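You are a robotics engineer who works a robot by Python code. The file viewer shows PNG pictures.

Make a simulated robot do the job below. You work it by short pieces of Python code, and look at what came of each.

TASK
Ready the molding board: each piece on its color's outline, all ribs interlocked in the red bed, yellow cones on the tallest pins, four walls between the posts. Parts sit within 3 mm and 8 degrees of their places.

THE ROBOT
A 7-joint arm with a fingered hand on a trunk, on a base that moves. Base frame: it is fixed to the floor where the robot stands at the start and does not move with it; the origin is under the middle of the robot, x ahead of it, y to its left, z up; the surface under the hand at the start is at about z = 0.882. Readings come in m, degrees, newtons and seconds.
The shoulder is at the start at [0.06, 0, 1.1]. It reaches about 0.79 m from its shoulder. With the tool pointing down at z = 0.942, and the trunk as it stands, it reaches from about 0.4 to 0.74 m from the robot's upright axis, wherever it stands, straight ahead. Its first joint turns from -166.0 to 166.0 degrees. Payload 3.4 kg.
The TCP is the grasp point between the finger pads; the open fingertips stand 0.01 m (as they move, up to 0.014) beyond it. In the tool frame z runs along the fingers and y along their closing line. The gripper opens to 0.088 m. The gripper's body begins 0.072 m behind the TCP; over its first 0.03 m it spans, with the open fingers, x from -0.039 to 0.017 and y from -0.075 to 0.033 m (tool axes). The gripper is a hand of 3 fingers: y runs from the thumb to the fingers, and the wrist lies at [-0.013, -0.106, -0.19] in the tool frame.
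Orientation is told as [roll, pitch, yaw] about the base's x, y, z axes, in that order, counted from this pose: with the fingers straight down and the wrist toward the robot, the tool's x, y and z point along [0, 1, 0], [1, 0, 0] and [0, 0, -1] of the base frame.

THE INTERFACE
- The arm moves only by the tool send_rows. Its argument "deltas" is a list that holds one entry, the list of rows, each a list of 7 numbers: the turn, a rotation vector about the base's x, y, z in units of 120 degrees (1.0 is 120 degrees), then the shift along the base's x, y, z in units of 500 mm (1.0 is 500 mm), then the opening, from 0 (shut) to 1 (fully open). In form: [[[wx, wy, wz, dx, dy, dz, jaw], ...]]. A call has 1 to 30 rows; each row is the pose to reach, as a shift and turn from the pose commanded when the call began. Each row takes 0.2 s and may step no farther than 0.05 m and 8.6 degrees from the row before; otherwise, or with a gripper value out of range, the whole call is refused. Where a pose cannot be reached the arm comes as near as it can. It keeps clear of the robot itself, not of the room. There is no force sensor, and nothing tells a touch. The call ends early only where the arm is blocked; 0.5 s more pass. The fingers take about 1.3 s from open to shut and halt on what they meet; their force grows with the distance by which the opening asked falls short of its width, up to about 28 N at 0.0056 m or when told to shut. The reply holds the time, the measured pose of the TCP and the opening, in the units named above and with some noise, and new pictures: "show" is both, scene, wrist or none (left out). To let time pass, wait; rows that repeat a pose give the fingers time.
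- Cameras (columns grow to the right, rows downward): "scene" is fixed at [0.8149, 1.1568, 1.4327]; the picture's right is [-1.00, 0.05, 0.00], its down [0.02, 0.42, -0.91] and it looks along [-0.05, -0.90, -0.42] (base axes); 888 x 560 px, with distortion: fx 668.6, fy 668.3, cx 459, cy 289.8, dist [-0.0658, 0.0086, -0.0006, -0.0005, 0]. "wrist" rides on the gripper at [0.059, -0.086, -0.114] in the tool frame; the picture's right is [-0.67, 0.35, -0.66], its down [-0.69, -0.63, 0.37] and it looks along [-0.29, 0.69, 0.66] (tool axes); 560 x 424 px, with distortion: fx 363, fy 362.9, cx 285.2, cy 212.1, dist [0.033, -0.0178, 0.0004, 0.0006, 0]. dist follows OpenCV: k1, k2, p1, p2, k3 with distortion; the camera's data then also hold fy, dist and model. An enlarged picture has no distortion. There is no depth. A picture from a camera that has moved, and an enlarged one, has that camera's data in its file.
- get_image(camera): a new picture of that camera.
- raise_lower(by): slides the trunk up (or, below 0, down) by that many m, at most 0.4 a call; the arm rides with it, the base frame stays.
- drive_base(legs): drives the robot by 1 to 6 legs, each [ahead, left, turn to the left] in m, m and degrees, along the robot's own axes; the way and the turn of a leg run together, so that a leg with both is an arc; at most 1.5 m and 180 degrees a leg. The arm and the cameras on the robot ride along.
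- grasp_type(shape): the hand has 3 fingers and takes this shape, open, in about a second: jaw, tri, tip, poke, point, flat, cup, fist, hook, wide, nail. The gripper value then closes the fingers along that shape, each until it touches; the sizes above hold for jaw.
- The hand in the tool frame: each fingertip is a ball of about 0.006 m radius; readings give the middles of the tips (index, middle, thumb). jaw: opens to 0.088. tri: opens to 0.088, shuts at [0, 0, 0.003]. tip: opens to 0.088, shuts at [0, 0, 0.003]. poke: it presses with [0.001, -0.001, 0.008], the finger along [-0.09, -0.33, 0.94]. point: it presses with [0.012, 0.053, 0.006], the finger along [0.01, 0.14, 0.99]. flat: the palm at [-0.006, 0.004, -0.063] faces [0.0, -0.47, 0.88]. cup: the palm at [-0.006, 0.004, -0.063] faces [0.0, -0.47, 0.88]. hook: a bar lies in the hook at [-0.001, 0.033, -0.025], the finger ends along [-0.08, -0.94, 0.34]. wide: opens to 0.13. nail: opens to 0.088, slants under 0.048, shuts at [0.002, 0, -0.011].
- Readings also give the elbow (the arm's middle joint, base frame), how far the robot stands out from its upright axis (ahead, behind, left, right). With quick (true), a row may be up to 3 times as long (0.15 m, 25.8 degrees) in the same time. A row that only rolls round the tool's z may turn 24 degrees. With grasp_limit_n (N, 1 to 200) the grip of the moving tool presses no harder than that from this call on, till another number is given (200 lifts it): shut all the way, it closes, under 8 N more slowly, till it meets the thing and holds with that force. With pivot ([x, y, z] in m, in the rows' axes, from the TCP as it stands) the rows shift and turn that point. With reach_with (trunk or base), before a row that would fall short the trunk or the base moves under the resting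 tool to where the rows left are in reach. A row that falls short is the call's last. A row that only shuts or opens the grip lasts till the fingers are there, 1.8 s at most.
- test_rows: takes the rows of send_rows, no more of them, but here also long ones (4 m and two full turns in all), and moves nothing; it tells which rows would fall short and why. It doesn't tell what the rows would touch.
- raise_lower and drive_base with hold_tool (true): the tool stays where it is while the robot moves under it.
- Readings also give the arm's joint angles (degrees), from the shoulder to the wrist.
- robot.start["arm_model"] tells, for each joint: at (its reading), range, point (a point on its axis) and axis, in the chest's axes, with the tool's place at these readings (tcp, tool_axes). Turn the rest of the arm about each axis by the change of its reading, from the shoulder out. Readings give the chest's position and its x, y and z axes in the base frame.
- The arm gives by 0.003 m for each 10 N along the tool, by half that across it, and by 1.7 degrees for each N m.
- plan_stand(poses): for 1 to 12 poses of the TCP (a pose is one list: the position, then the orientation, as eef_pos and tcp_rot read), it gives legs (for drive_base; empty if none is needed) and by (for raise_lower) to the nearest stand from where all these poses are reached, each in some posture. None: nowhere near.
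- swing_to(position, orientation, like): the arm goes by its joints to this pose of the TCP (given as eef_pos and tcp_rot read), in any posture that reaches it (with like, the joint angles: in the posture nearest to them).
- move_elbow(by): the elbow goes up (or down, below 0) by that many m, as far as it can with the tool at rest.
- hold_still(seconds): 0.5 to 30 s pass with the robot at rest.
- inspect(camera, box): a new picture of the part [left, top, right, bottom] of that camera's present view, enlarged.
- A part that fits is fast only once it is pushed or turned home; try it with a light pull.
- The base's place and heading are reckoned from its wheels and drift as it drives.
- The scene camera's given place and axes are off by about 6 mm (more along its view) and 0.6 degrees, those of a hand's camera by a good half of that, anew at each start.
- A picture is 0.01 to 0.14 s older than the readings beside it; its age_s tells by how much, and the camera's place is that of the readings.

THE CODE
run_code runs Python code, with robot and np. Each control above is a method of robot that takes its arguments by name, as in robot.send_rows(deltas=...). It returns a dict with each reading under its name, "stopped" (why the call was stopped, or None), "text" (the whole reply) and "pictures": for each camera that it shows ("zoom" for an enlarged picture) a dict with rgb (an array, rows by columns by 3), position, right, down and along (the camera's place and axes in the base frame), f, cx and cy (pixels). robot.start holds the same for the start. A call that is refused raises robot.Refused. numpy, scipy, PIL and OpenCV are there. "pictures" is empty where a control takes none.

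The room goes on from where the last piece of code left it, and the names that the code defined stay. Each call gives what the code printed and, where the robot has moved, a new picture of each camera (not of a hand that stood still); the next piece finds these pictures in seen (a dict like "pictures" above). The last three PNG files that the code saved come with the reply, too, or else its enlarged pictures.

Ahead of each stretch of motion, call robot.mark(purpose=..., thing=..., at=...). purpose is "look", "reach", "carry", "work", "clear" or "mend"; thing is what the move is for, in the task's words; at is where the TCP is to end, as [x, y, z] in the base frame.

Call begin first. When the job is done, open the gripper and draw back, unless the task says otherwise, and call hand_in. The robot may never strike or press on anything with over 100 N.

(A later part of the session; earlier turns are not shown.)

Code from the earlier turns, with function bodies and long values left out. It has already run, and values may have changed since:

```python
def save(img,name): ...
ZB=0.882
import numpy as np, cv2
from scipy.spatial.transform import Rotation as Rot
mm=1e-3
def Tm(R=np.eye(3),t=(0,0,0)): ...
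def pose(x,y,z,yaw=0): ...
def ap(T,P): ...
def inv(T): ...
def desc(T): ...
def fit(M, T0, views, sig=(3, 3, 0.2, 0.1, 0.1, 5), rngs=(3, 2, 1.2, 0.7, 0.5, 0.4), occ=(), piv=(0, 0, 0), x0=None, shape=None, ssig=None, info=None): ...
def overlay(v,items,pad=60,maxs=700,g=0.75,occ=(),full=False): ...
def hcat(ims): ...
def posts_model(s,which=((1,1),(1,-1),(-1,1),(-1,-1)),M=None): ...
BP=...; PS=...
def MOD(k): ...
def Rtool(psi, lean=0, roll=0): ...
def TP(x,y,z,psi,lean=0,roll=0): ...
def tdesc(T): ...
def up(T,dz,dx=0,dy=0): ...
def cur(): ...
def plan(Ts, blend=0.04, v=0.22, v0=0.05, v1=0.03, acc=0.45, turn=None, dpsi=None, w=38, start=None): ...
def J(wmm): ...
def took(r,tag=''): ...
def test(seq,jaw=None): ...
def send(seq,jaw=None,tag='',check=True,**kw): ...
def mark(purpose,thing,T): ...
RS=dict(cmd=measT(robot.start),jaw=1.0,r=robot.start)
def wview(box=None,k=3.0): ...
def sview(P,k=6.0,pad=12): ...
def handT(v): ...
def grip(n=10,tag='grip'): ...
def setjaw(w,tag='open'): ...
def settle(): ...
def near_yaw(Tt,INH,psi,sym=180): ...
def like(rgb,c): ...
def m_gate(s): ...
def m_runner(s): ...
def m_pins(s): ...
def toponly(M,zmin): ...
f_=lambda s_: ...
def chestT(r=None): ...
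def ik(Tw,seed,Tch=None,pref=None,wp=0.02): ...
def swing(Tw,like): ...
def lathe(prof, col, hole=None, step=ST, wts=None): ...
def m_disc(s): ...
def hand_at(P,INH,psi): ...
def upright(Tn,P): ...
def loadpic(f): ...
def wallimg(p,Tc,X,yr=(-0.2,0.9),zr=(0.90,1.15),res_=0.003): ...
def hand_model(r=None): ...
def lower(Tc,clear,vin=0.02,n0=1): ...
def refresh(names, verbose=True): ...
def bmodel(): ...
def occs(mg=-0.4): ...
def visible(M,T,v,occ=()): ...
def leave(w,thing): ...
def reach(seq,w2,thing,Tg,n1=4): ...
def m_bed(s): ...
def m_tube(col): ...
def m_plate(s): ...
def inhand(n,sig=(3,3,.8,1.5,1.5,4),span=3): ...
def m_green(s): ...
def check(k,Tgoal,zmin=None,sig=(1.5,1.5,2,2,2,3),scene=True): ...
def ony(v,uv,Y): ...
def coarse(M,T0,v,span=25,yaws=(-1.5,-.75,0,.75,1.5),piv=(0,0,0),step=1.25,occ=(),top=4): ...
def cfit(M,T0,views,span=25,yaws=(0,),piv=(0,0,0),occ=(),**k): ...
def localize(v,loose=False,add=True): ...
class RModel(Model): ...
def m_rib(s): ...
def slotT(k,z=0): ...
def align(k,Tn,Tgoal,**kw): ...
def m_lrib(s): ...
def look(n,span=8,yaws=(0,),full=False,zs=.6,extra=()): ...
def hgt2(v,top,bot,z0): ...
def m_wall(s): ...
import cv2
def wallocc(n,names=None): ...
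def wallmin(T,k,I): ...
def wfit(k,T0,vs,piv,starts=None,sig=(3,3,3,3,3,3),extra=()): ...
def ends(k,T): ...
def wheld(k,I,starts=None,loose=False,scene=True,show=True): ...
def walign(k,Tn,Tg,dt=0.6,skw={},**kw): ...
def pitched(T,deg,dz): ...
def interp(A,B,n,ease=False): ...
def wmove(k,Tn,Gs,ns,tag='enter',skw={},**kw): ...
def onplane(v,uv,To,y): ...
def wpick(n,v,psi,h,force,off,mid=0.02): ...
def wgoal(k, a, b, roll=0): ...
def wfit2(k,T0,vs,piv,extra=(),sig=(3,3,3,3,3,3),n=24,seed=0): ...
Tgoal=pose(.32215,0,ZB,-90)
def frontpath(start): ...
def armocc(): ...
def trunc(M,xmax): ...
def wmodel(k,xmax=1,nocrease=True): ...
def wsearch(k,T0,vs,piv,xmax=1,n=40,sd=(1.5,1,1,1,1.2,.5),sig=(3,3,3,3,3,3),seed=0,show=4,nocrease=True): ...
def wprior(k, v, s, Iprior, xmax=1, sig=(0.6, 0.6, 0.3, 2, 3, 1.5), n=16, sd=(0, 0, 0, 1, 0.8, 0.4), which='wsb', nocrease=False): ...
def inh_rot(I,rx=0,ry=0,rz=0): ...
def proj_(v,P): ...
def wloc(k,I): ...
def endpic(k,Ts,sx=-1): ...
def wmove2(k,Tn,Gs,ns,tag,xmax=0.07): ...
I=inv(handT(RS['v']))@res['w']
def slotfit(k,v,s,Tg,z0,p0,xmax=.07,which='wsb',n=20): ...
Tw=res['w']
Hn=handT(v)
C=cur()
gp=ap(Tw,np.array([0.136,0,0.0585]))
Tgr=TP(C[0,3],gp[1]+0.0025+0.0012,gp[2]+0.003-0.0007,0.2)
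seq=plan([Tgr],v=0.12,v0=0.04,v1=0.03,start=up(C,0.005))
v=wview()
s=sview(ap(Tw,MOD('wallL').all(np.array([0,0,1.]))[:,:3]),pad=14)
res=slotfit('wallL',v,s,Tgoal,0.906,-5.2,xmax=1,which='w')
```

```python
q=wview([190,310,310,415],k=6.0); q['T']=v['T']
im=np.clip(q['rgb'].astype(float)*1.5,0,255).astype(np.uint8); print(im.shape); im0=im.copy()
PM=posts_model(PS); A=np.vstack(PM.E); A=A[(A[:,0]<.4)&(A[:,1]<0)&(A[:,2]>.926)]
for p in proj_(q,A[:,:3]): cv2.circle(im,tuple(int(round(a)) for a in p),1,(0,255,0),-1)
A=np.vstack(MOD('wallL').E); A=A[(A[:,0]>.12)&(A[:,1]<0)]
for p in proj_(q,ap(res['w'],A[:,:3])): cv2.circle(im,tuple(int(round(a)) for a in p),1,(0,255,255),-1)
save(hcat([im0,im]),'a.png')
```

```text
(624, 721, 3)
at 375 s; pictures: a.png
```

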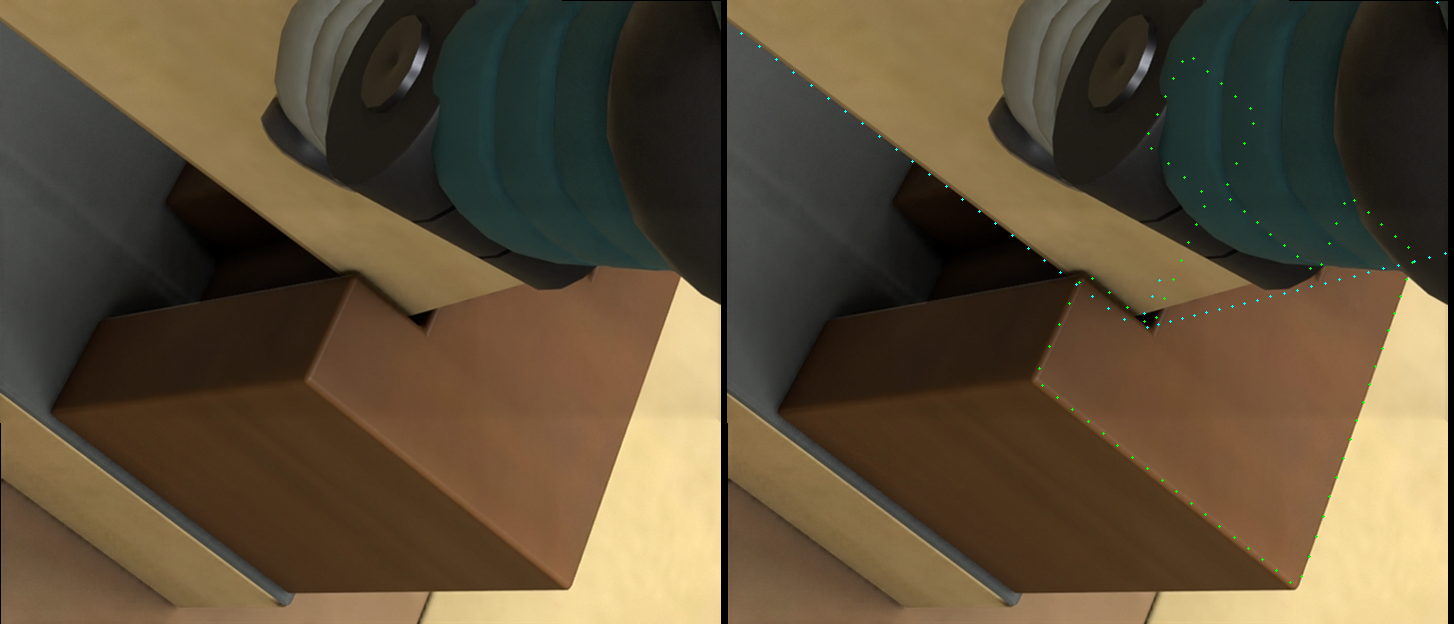

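```python
mark('work','long wall',up(cur(),-0.037,0,-0.004))
grip(20); C=cur()
send([up(C,-0.003,0,0),up(C,-0.007,0,-0.0004),up(C,-0.011,0,-0.0008),up(C,-0.014,0,-0.0011)],tag='press'); print('tips',np.round(np.array(RS['r']['fingertips'])*1000,1).tolist())
def wcheck(Tg,z0,p0,k='wallL'):
    settle(); v=wview(); H=handT(v); v['occ']=[(hand_model(),H,1.5*mm),(MOD(k),pitched(Tg,p0,z0-ZB),3*mm)]+occs()
    o=cfit(bmodel(),np.eye(4),[v],span=5,sig=(2,2,1.5,.25,.25,.3),piv=H[:3,3]); v['T']=inv(o['T'])@v['T']; v['occ']=[(hand_model(),handT(v),1*mm)]; RS['v']=v
    print('board fix',np.round(-o['x'][:3]/mm,2),np.round(-np.degrees(o['x'][3:]),2),o['stats'])
    s=sview(ap(pitched(Tg,p0,z0-ZB),MOD(k).all(np.array([0,0,1.]))[:,:3]),pad=20); s['occ']=[(hand_model(),handT(v),2*mm)]
    M=MOD(k); oc=occs()+[(BP,np.eye(4),0)]; res={}
    for key,vs in (('w',[v]),('s',[s])):
        outs=[]
        for dp in (-1.5,-.75,0,.75,1.5):
            for dz in (-5,-2.5,0,2.5,5):
                outs.append(fit(M if key=='w' else wmodel(k,.07,False),pitched(Tg,p0+dp,z0+dz*mm-ZB)@pose(-0.0004*(p0+dp),0,0,0),vs,sig=(.3,.3,4,.4,3,.08),piv=(0,0,0),rngs=(3,2,1.5,1,.7,.5,.4),occ=oc))
        o=max(outs,key=lambda o:o['score']); res[key]=o['T']; print(key,desc(o['T']),o['stats'],ends(k,o['T']),'|',desc(inv(handT(v))@o['T']))
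    save(hcat([overlay(v,[(M,res['w'],(0,255,255))],pad=70,maxs=800,full=True),overlay(s,[(M,res['s'],(0,255,255))],pad=70,maxs=700)]),'a.png'); return res
res=wcheck(Tgoal,0.898,-4.0)
```

```text
grip t=376.0 (321.8, -131.6, 978.7) roll 0.10 lean -0.21 psi -0.30 w=6.2 err [ 0.2 -2.4 -0.2] [ 0.1  0.2 -0.5] q [58, 60, -48, 57, 78, 84, -102] 
  tips [[10.5, 8.9, 4.0], [-8.8, 9.7, 3.2], [1.4, -10.3, 3.5]]
press t=377.3 (323.2, -131.8, 975.9) roll -0.20 lean 0.09 psi -0.30 w=6.2 err [ 1.6 -1.6 11. ] [-0.2 -0.1 -0.5] q [58, 60, -47, 57, 78, 83, -103] 
tips [[9.7, 8.0, 2.6], [-9.9, 9.5, 1.6], [1.4, -10.3, 3.5]]
board fix [-0.29 -1.24 -0.38] [-0.07 -0.13 -0.12] [(1758, 1327, 0.22)]
w (322.4, -1.8, 906.6) mm tilt 0.61 -5.16 yaw -90.02 [(227, 225, 0.07)] [[322.48, 170.44, 891.01], [322.36, -174.06, 922.11]] | (130.4, -0.9, 67.8) mm tilt -179.53 5.01 yaw 179.78
s (322.2, -2.2, 907.6) mm tilt 0.86 -5.32 yaw -90.10 [(396, 360, 0.07)] [[322.52, 170.02, 891.58], [321.94, -174.39, 923.62]] | (130.0, -1.1, 66.7) mm tilt -179.28 5.17 yaw 179.85
at 377 s; pictures: scene, wrist, a.png
```

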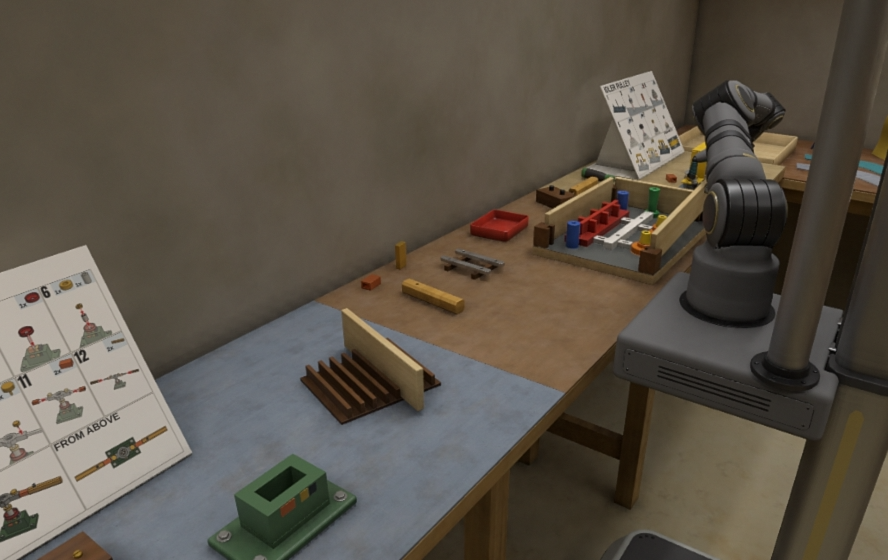

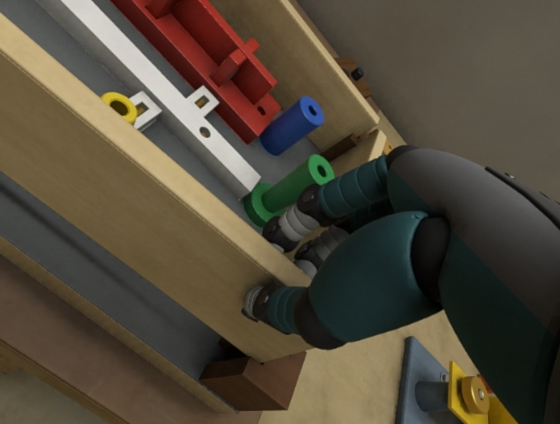

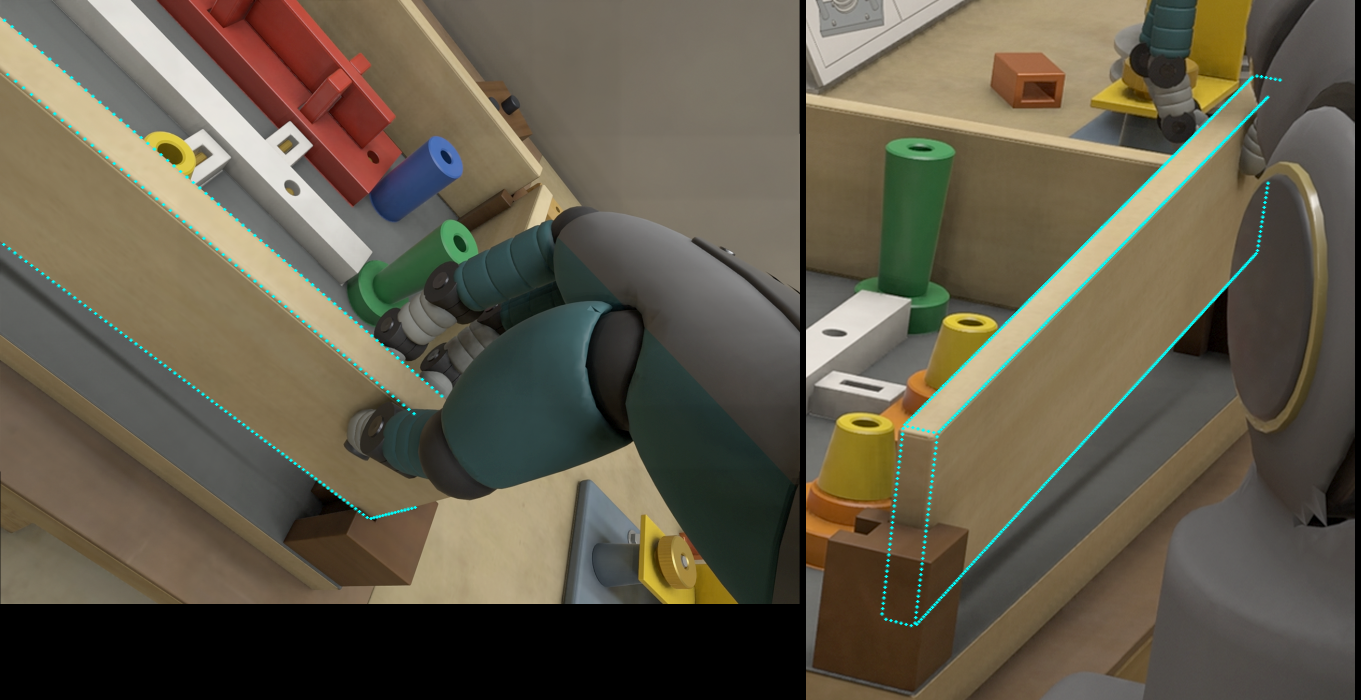

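```python
C=cur(); mark('mend','long wall',up(C,0.018))
send([up(C,0.006,0,0.0003),up(C,0.011,0,0.0006),up(C,0.015,0,0.001),up(C,0.018,0,0.0014)],tag='pull'); print('tips',np.round(np.array(RS['r']['fingertips'])*1000,1).tolist())
res=wcheck(Tgoal,0.907,-6.5)
```

```text
pull t=378.3 (323.2, -131.9, 978.5) roll 0.40 lean -0.21 psi -0.20 w=5.5 err [ 1.6 -3.  -4.4] [ 0.4  0.2 -0.4] q [58, 60, -47, 57, 77, 84, -102] 
tips [[9.7, 8.0, 2.6], [-9.9, 9.5, 1.6], [1.4, -10.3, 3.5]]
board fix [ 0.05 -0.34  0.08] [-0.01 -0.11  0.  ] [(1633, 1273, 0.23)]
w (322.4, -1.9, 906.9) mm tilt 0.73 -5.20 yaw -90.04 [(227, 225, 0.09)] [[322.52, 170.35, 891.25], [322.3, -174.13, 922.57]] | (129.7, -0.2, 71.0) mm tilt -178.96 5.54 yaw 179.77
s (322.2, -2.0, 907.7) mm tilt 0.93 -5.29 yaw -90.07 [(396, 358, 0.07)] [[322.44, 170.23, 891.79], [322.02, -174.2, 923.68]] | (129.6, -0.4, 70.2) mm tilt -178.75 5.64 yaw 179.80
at 378 s; pictures: scene, wrist, a.png
```

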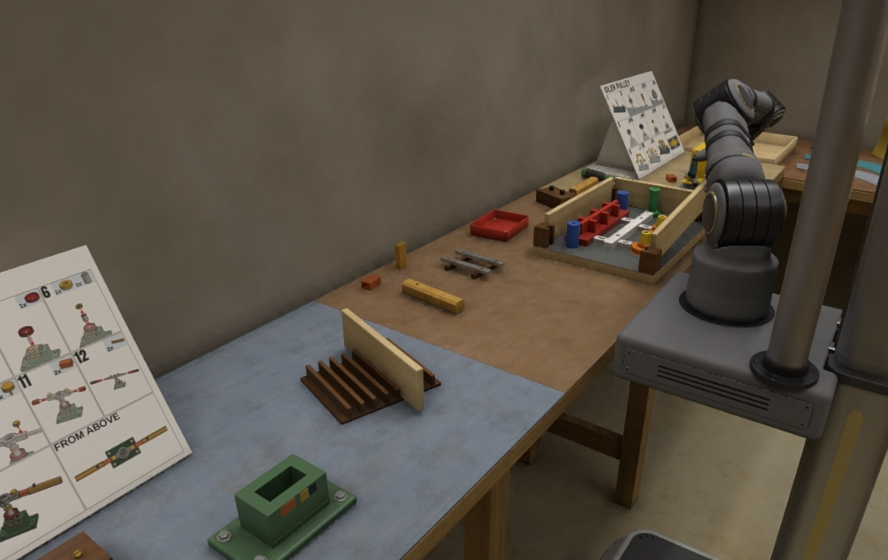

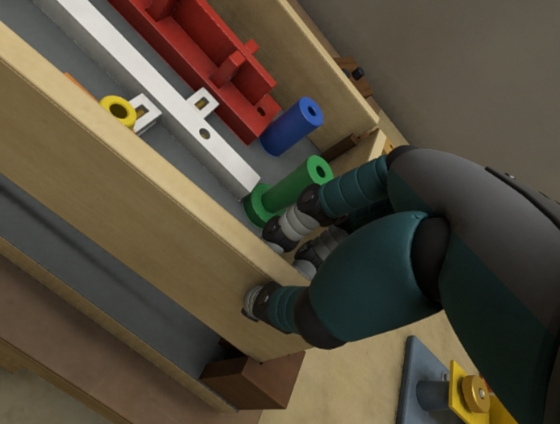

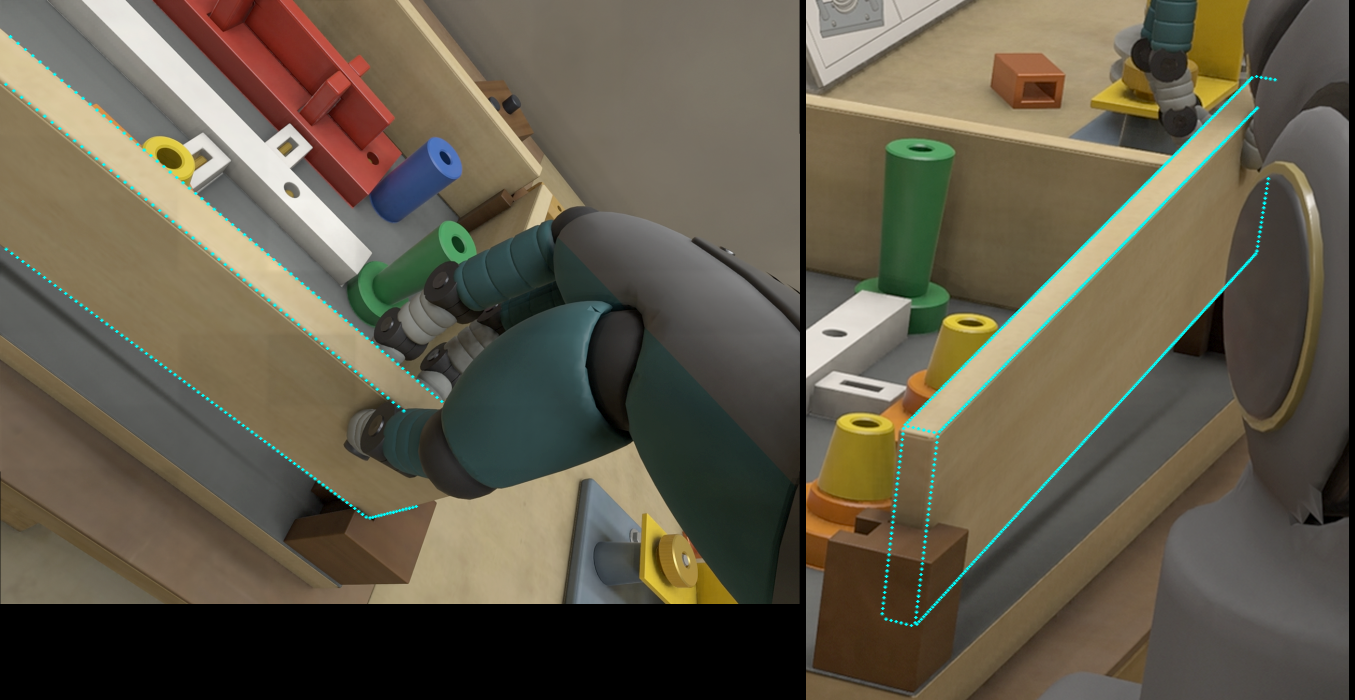

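```python
C=cur()
send([up(C,0.002,0,0.0002),up(C,0.0042,0,0.0004)],tag='pull'); print('tips',np.round(np.array(RS['r']['fingertips'])*1000,1).tolist())
res=wcheck(Tgoal,0.907,-6.5)
```

```text
pull t=379.1 (322.2, -132.5, 979.6) roll 0.40 lean -0.21 psi -0.20 w=5.1 err [ 0.6 -4.1 -7.5] [ 0.4  0.2 -0.4] q [58, 59, -47, 57, 77, 84, -102] 
tips [[10.2, 7.6, 3.3], [-10.2, 9.2, 3.0], [1.4, -10.3, 3.5]]
board fix [ 1.12 -0.41  0.71] [-0.03 -0.08 -0.06] [(1631, 1241, 0.23)]
w (322.4, -1.9, 907.0) mm tilt 0.75 -5.20 yaw -90.04 [(228, 226, 0.08)] [[322.53, 170.36, 891.35], [322.31, -174.12, 922.67]] | (129.8, 0.2, 73.6) mm tilt -178.90 5.49 yaw 179.77
s (322.2, -2.0, 907.8) mm tilt 0.97 -5.30 yaw -90.07 [(396, 358, 0.07)] [[322.45, 170.22, 891.81], [322.01, -174.2, 923.74]] | (129.7, -0.0, 72.8) mm tilt -178.68 5.59 yaw 179.81
at 379 s; pictures: scene, wrist, a.png
```

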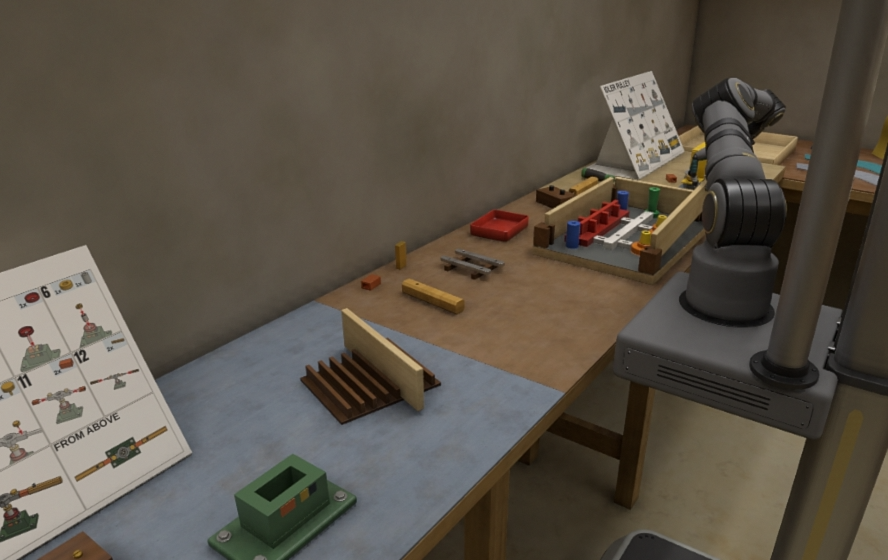

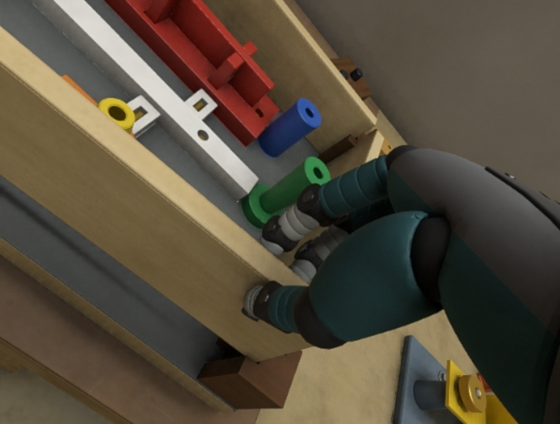

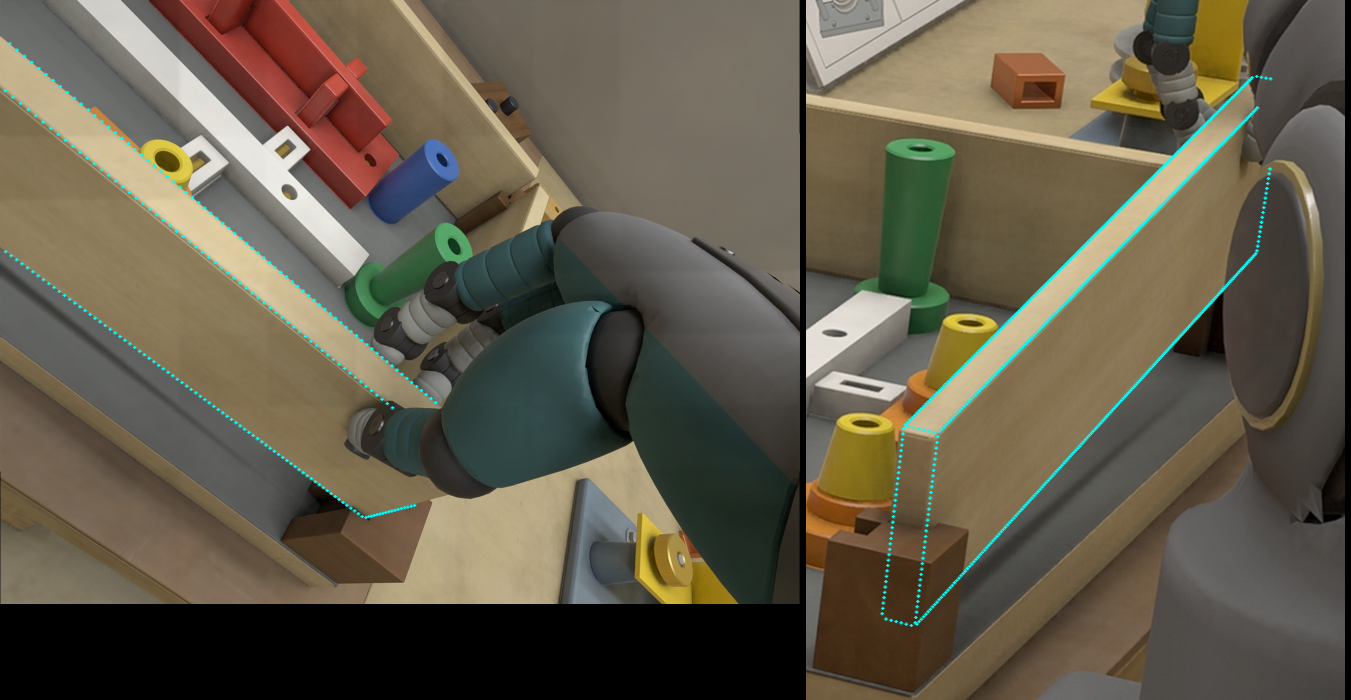

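```python
C=cur()
send([up(C,0.0,0,0),up(C,0.002,0,0),up(C,0.0035,0.002,0),up(C,0.0045,-0.002,0.0002),up(C,0.0055,0,0.0004)],tag='pull',grasp_limit_n=27); print('tips',np.round(np.array(RS['r']['fingertips'])*1000,1).tolist())
res=wcheck(Tgoal,0.908,-6.8)
```

```text
pull t=380.5 (323.4, -131.8, 987.0) roll 0.30 lean -0.21 psi -0.10 w=3.2 err [ 1.8 -3.8 -5.6] [ 0.3  0.2 -0.3] q [58, 59, -47, 57, 77, 84, -102] 
tips [[6.1, 9.0, 3.2], [-10.5, 9.8, 3.2], [-0.8, -9.3, 3.1]]
board fix [-1.51  0.3  -0.4 ] [ 0.   -0.01 -0.03] [(1735, 1334, 0.23)]
w (322.4, -2.0, 906.4) mm tilt -0.05 -5.26 yaw -89.98 [(230, 226, 0.08)] [[322.33, 170.24, 890.54], [322.43, -174.2, 922.27]] | (129.6, 0.3, 80.0) mm tilt -179.78 5.46 yaw 179.82
s (322.2, -2.4, 907.5) mm tilt 0.28 -5.42 yaw -90.07 [(395, 356, 0.08)] [[322.44, 169.78, 891.13], [322.0, -174.57, 923.82]] | (129.2, 0.1, 78.9) mm tilt -179.46 5.62 yaw 179.92
at 381 s; pictures: scene, wrist, a.png
```

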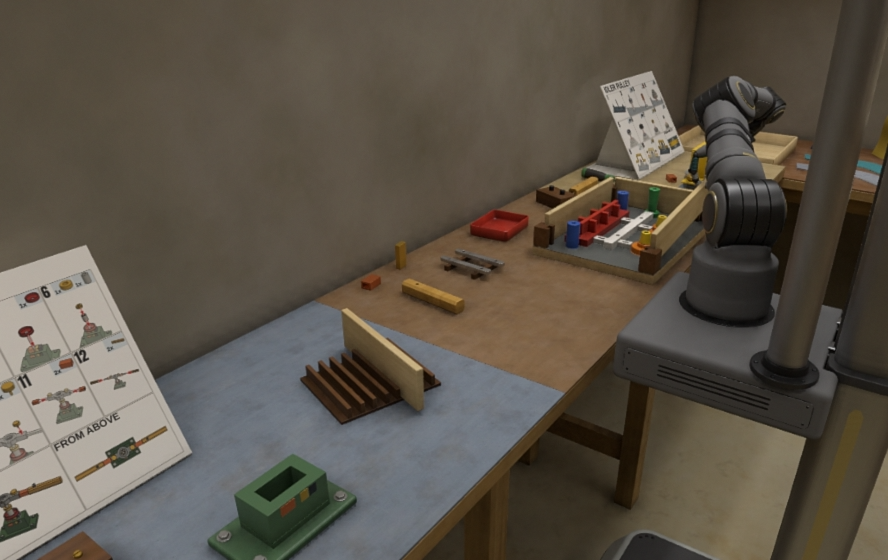

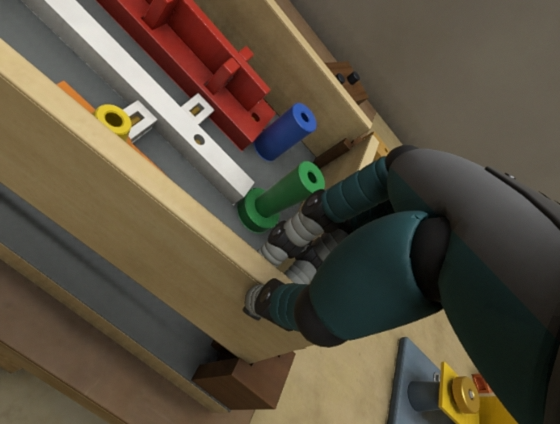

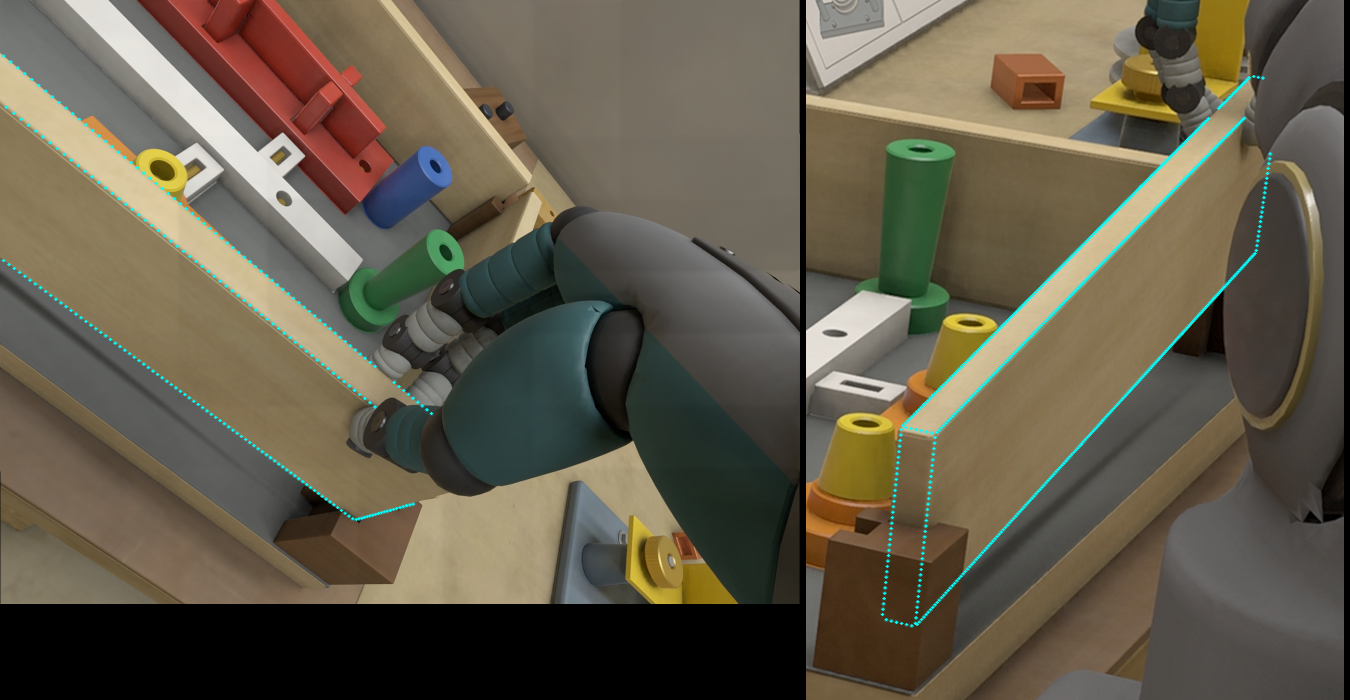

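```python
Tw=pitched(up(Tgoal,0,0.0002,-0.002),-5.25,0.9067-ZB); print(ends('wallL',Tw)); C=cur()
Rr=Rot.from_euler('x',-5.25,degrees=True).as_matrix()@Rtool(0.3)
Tgr=Tm(Rr,ap(Tw,np.array([0,0,0.045]))-Rr@np.array([-0.0015,0.0,0.003])); print('true',tdesc(Tgr)); Tc=up(Tgr,-0.0006,0.0,0.0023)
A0=up(C,-0.0065); seq=plan([Tc],v=0.12,v0=0.04,v1=0.03,start=A0); print(len(seq),test([A0]+seq))
mark('mend','long wall',Tc)
send([A0],tag='ease'); setjaw(24); send(seq,J(24),tag='along')
res=wcheck(Tgoal,0.9067,-5.25); Hn=handT(RS['v']); print(tdesc(Hn),'wall centre at grip height, in the hand:',np.round(ap(inv(Hn)@res['w'],np.array([0,0,.045]))*1000,2))
```

```text
[[322.35, 170.22, 890.87], [322.35, -174.22, 922.53]]
true (322.3, 3.9, 954.4) roll -5.25 lean -0.03 psi 0.30
7 True
ease t=381.1 (322.1, -130.9, 986.2) roll 0.00 lean -0.11 psi -0.10 w=3.5 err [ 0.5 -2.8  0.1] [ 0.   0.1 -0.3] q [58, 59, -47, 57, 77, 84, -102] 
open t=382.3 (322.2, -130.6, 985.7) roll 0.10 lean -0.21 psi -0.10 w=25.1 err [ 0.6 -2.5 -0.4] [ 0.1  0.2 -0.3] q [58, 59, -47, 57, 77, 84, -102] 
along t=384.2 (321.9, 4.0, 954.6) roll -5.30 lean -0.31 psi 0.00 w=25.1 err [-0.5 -2.2  0.8] [-0.   0.3 -0.3] q [30, 34, -55, 110, 76, 64, -125] 
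board fix [-0.49 -1.15  0.69] [-0.    0.05 -0.04] [(1321, 1089, 0.21)]
w (322.1, -2.1, 906.8) mm tilt 0.25 -5.28 yaw -90.02 [(290, 282, 0.05)] [[322.11, 170.12, 890.86], [321.99, -174.31, 922.71]] | (-1.9, 0.1, 47.6) mm tilt -179.35 0.10 yaw 179.99
s (322.2, -2.1, 907.4) mm tilt 0.59 -5.29 yaw -90.05 [(380, 339, 0.07)] [[322.37, 170.13, 891.5], [322.07, -174.3, 923.39]] | (-1.9, 0.3, 46.9) mm tilt -179.00 0.11 yaw -179.98
(322.3, 4.1, 954.0) roll -5.18 lean -0.40 psi -0.07 wall centre at grip height, in the hand: [-1.8  -0.41  2.58]
at 384 s; pictures: scene, wrist, a.png
```

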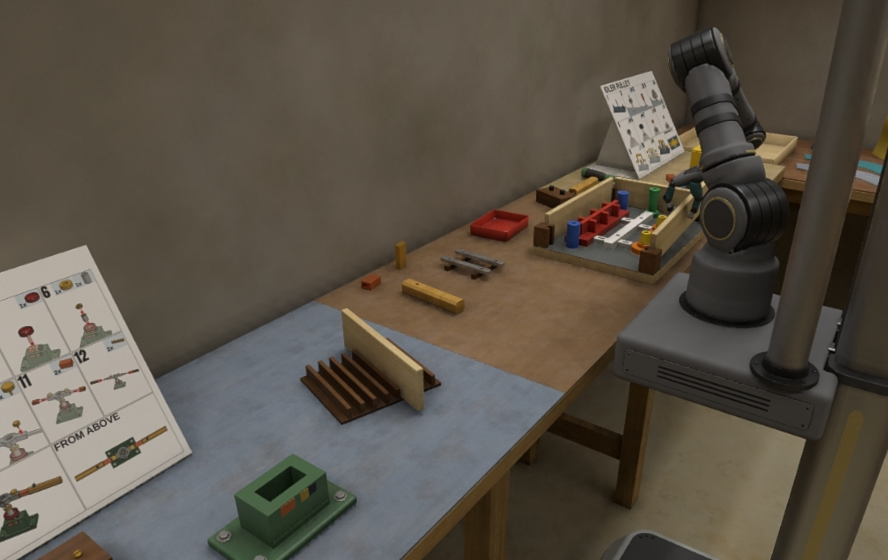

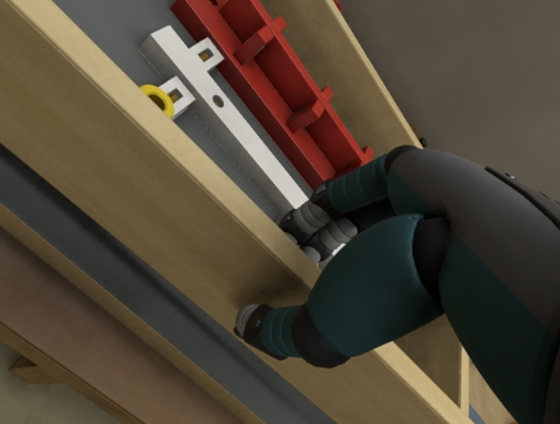

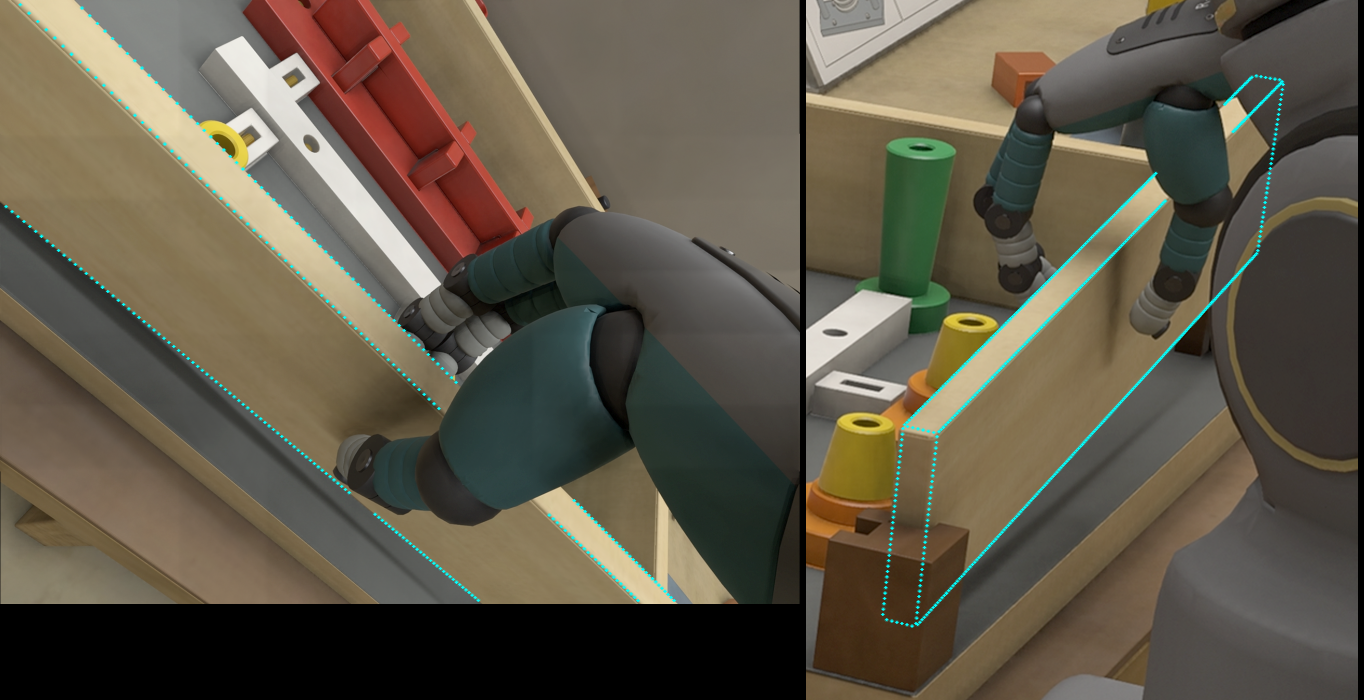

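```python
grip(20); C=cur(); Cg=C.copy()
def rollX(T,deg): return Tm(Rot.from_euler('x',deg,degrees=True).as_matrix()@T[:3,:3],T[:3,3])
send([up(C,0,0,-0.0025),up(C,0.0005,0,-0.005),rollX(up(C,0.002,0,-0.0055),0.7),rollX(up(C,0.004,0,-0.006),1.4)],tag='swing'); print('tips',np.round(np.array(RS['r']['fingertips'])*1000,1).tolist())
res=wcheck(Tgoal,0.909,-4.5); Hn=handT(RS['v']); print(tdesc(Hn),'wall centre at grip height, in the hand:',np.round(ap(inv(Hn)@res['w'],np.array([0,0,.045]))*1000,2))
```

```text
grip t=385.7 (323.7, 4.2, 953.5) roll -5.10 lean -0.41 psi 0.10 w=9.2 err [ 1.3 -2.  -0.3] [ 0.2  0.4 -0.2] q [30, 34, -55, 110, 76, 64, -125] 
  tips [[0.7, 8.6, 2.3], [-10.7, 8.6, 3.1], [0.2, -10.6, 1.7]]
swing t=387.0 (324.4, 2.0, 954.4) roll -3.70 lean -0.31 psi 0.60 w=8.5 err [ 2.1  1.8 -3.4] [0.2 0.3 0.3] q [31, 35, -54, 108, 76, 66, -124] 
tips [[0.7, 8.6, 2.3], [-9.7, 8.0, 3.2], [0.1, -11.8, 2.3]]
board fix [-0.15 -0.35  1.44] [-0.03 -0.2   0.04] [(669, 566, 0.21)]
w (322.1, -2.1, 906.5) mm tilt 0.45 -5.25 yaw -90.04 [(297, 289, 0.05)] [[322.18, 170.13, 890.64], [321.94, -174.32, 922.3]] | (-0.9, -0.2, 48.1) mm tilt -179.34 1.56 yaw -179.41
s (322.2, -1.8, 907.6) mm tilt 0.73 -5.20 yaw -90.02 [(381, 341, 0.07)] [[322.27, 170.45, 891.94], [322.15, -174.03, 923.27]] | (-0.6, -0.1, 47.0) mm tilt -179.06 1.51 yaw -179.43
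(322.4, 1.9, 954.4) roll -3.69 lean -0.24 psi 0.53 wall centre at grip height, in the hand: [ 0.37 -0.73  3.14]
at 387 s; pictures: scene, wrist, a.png
```

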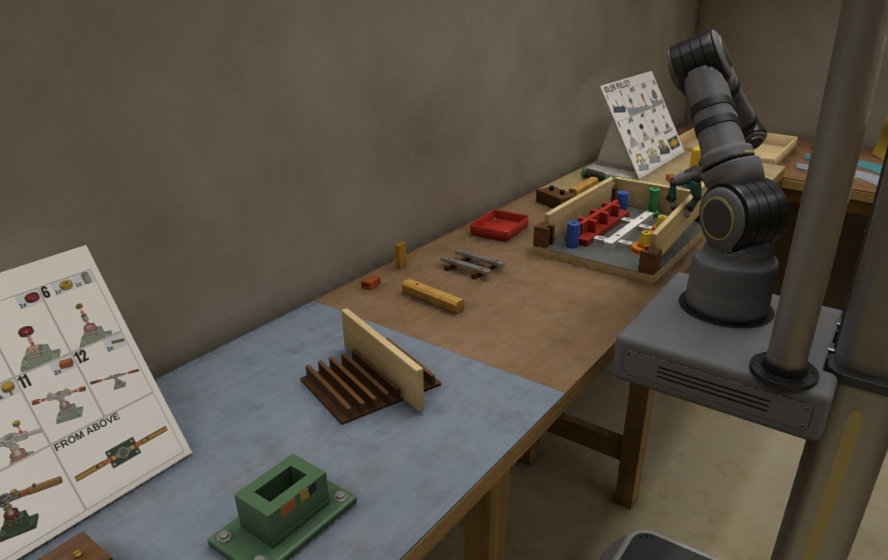

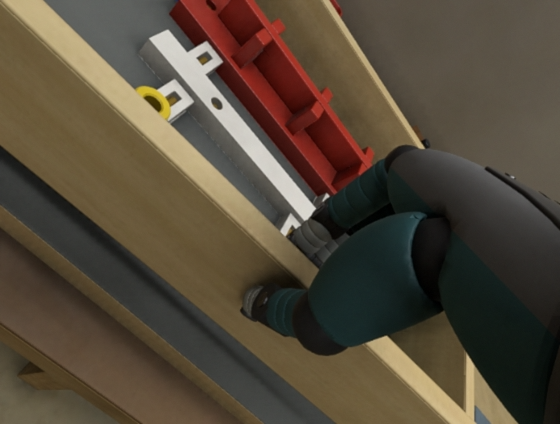

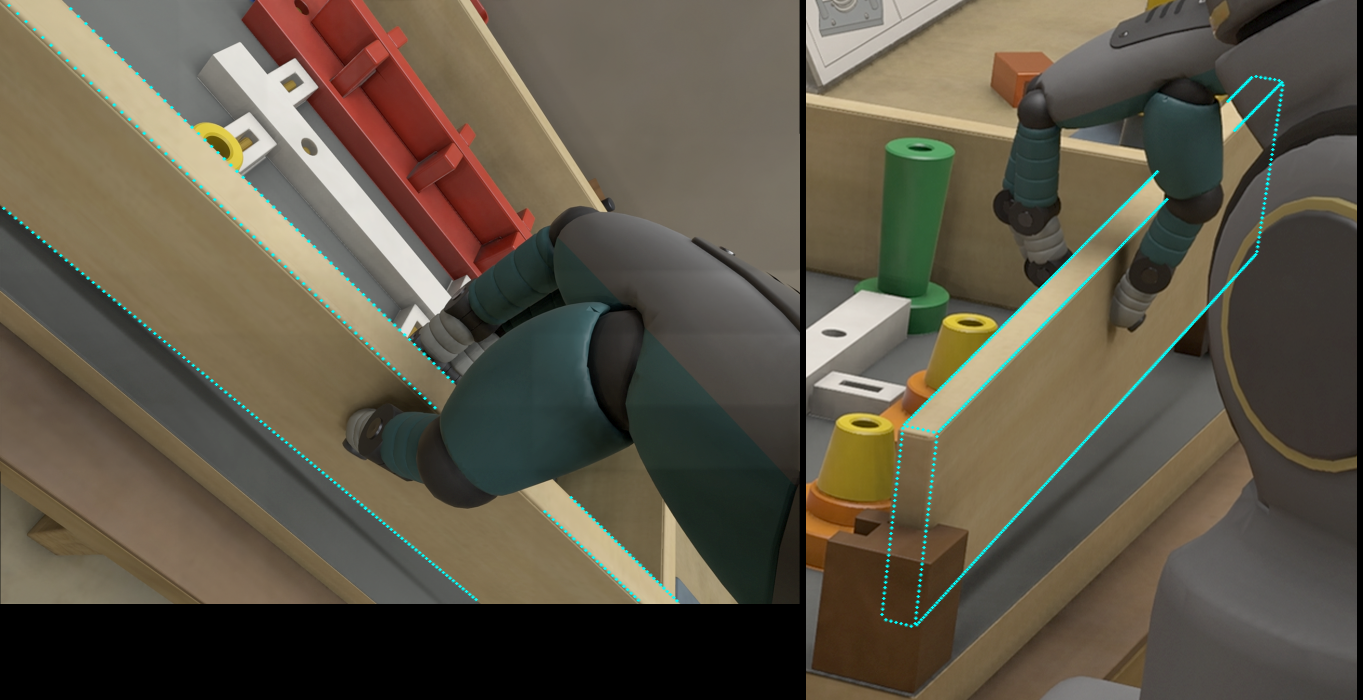

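```python
C=cur(); B=up(C,0.0025,0,0.001)
send([B],tag='pull')
r=robot.hold_still(seconds=3); took(r,'hold'); print('tips',np.round(np.array(RS['r']['fingertips'])*1000,1).tolist())
res=wcheck(Tgoal,0.909,-4.5); Hn=handT(RS['v']); print(tdesc(Hn),'wall centre at grip height, in the hand:',np.round(ap(inv(Hn)@res['w'],np.array([0,0,.045]))*1000,2))
```

```text
pull t=387.8 (323.7, 0.1, 958.4) roll -3.80 lean -0.31 psi 0.10 w=7.4 err [ 1.4 -1.1 -1.9] [ 0.1  0.3 -0.2] q [31, 35, -55, 108, 75, 66, -123] 
hold t=390.8 (324.3, -0.1, 958.5) roll -4.00 lean -0.21 psi 0.30 w=7.3 err [ 1.9 -1.2 -1.8] [-0.1  0.2  0. ] q [31, 35, -55, 108, 75, 66, -123] 
tips [[0.8, 8.1, 2.8], [-10.1, 7.6, 3.2], [0.0, -11.1, 1.7]]
board fix [-1.1  -0.24 -0.05] [-0.02 -0.03 -0.  ] [(1485, 1175, 0.22)]
w (322.0, -2.4, 907.1) mm tilt 0.54 -5.29 yaw -90.08 [(301, 293, 0.05)] [[322.27, 169.83, 891.13], [321.81, -174.6, 923.02]] | (1.8, -0.5, 52.1) mm tilt -179.18 1.40 yaw -179.64
s (322.2, -1.8, 907.7) mm tilt 0.93 -5.17 yaw -90.04 [(378, 338, 0.08)] [[322.32, 170.46, 892.13], [322.1, -174.04, 923.32]] | (2.4, -0.3, 51.4) mm tilt -178.79 1.29 yaw -179.68
(322.8, -0.7, 959.1) roll -3.89 lean -0.30 psi 0.26 wall centre at grip height, in the hand: [ 2.9  -1.14  7.08]
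at 391 s; pictures: scene, wrist, a.png
```

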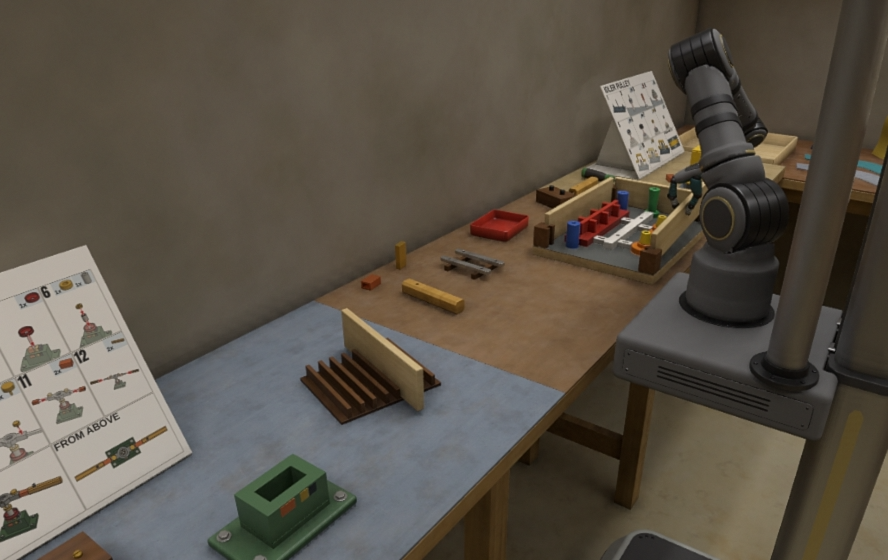

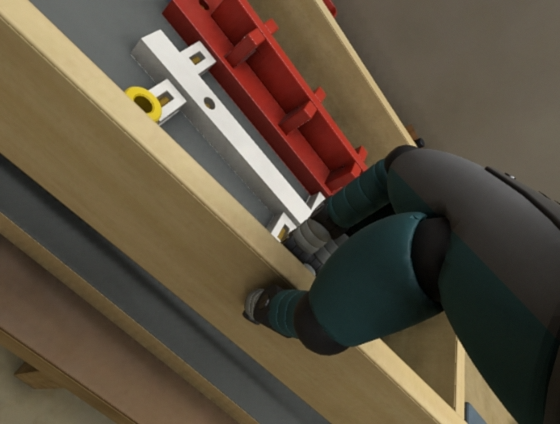

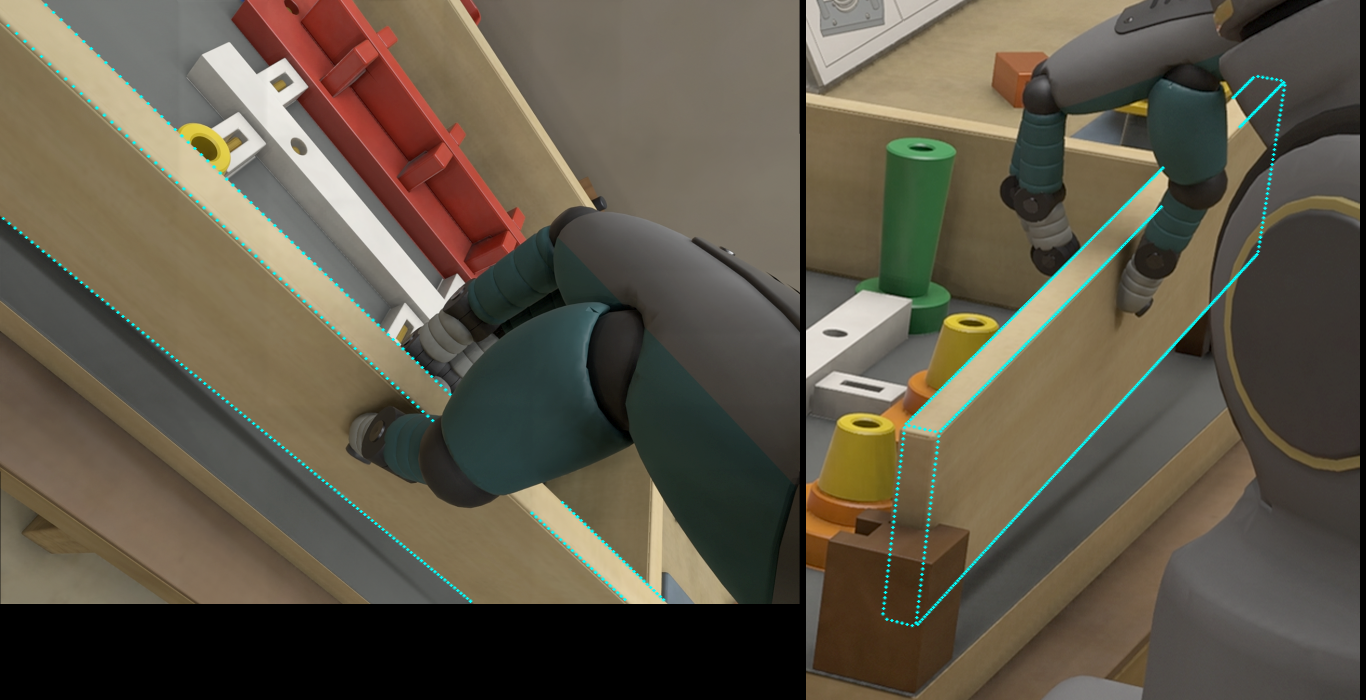

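```python
C=cur()
Tgr=Tm(Rr,ap(Tw,np.array([-0.138,0,0.048]))-Rr@np.array([-0.0015,0.0,0.003])); print('true',tdesc(Tgr)); Tc=up(Tgr,-0.0003,0.0,0.0023)
A0=up(C,-0.002,0,0.001); seq=plan([Tc],v=0.12,v0=0.04,v1=0.03,start=A0); print(len(seq),test([A0]+seq+[up(Tc,.015)]))
mark('mend','long wall',Tc)
setjaw(24); send(seq,J(24),tag='along')
res=wcheck(Tgoal,0.9067,-5.25); Hn=handT(RS['v']); print(tdesc(Hn),'TCP in the wall:',np.round(ap(inv(res['w']),Hn[:3,3])*1000,2))
```

```text
true (322.3, 141.6, 944.7) roll -5.25 lean -0.03 psi 0.30
7 True
open t=392.2 (323.0, -2.5, 962.0) roll -4.00 lean -0.31 psi 0.30 w=23.5 err [ 0.6 -3.7  1.7] [-0.1  0.3  0. ] q [31, 35, -55, 108, 75, 66, -123] 
along t=394.1 (322.2, 141.7, 945.1) roll -5.20 lean -0.21 psi 0.30 w=23.7 err [-0.2 -2.1  0.6] [0.1 0.2 0. ] q [5, 0, -64, 142, 64, 36, -123] 
board fix [ 0.53 -0.67  0.04] [-0.07 -0.07 -0.01] [(1049, 821, 0.2)]
w (322.4, -1.5, 907.0) mm tilt 0.56 -5.28 yaw -90.06 [(189, 178, 0.06)] [[322.57, 170.68, 891.03], [322.23, -173.75, 922.87]] | (-138.4, -0.5, 49.8) mm tilt -179.19 0.17 yaw -179.73
s (322.2, -2.1, 907.6) mm tilt 0.67 -5.30 yaw -90.06 [(327, 245, 0.1)] [[322.42, 170.13, 891.61], [322.03, -174.3, 923.56]] | (-139.0, -0.7, 49.2) mm tilt -179.07 0.19 yaw -179.72
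(322.6, 140.7, 944.2) roll -5.11 lean -0.28 psi 0.19 TCP in the wall: [-138.22    0.6    50.18]
at 394 s; pictures: scene, wrist, a.png
```

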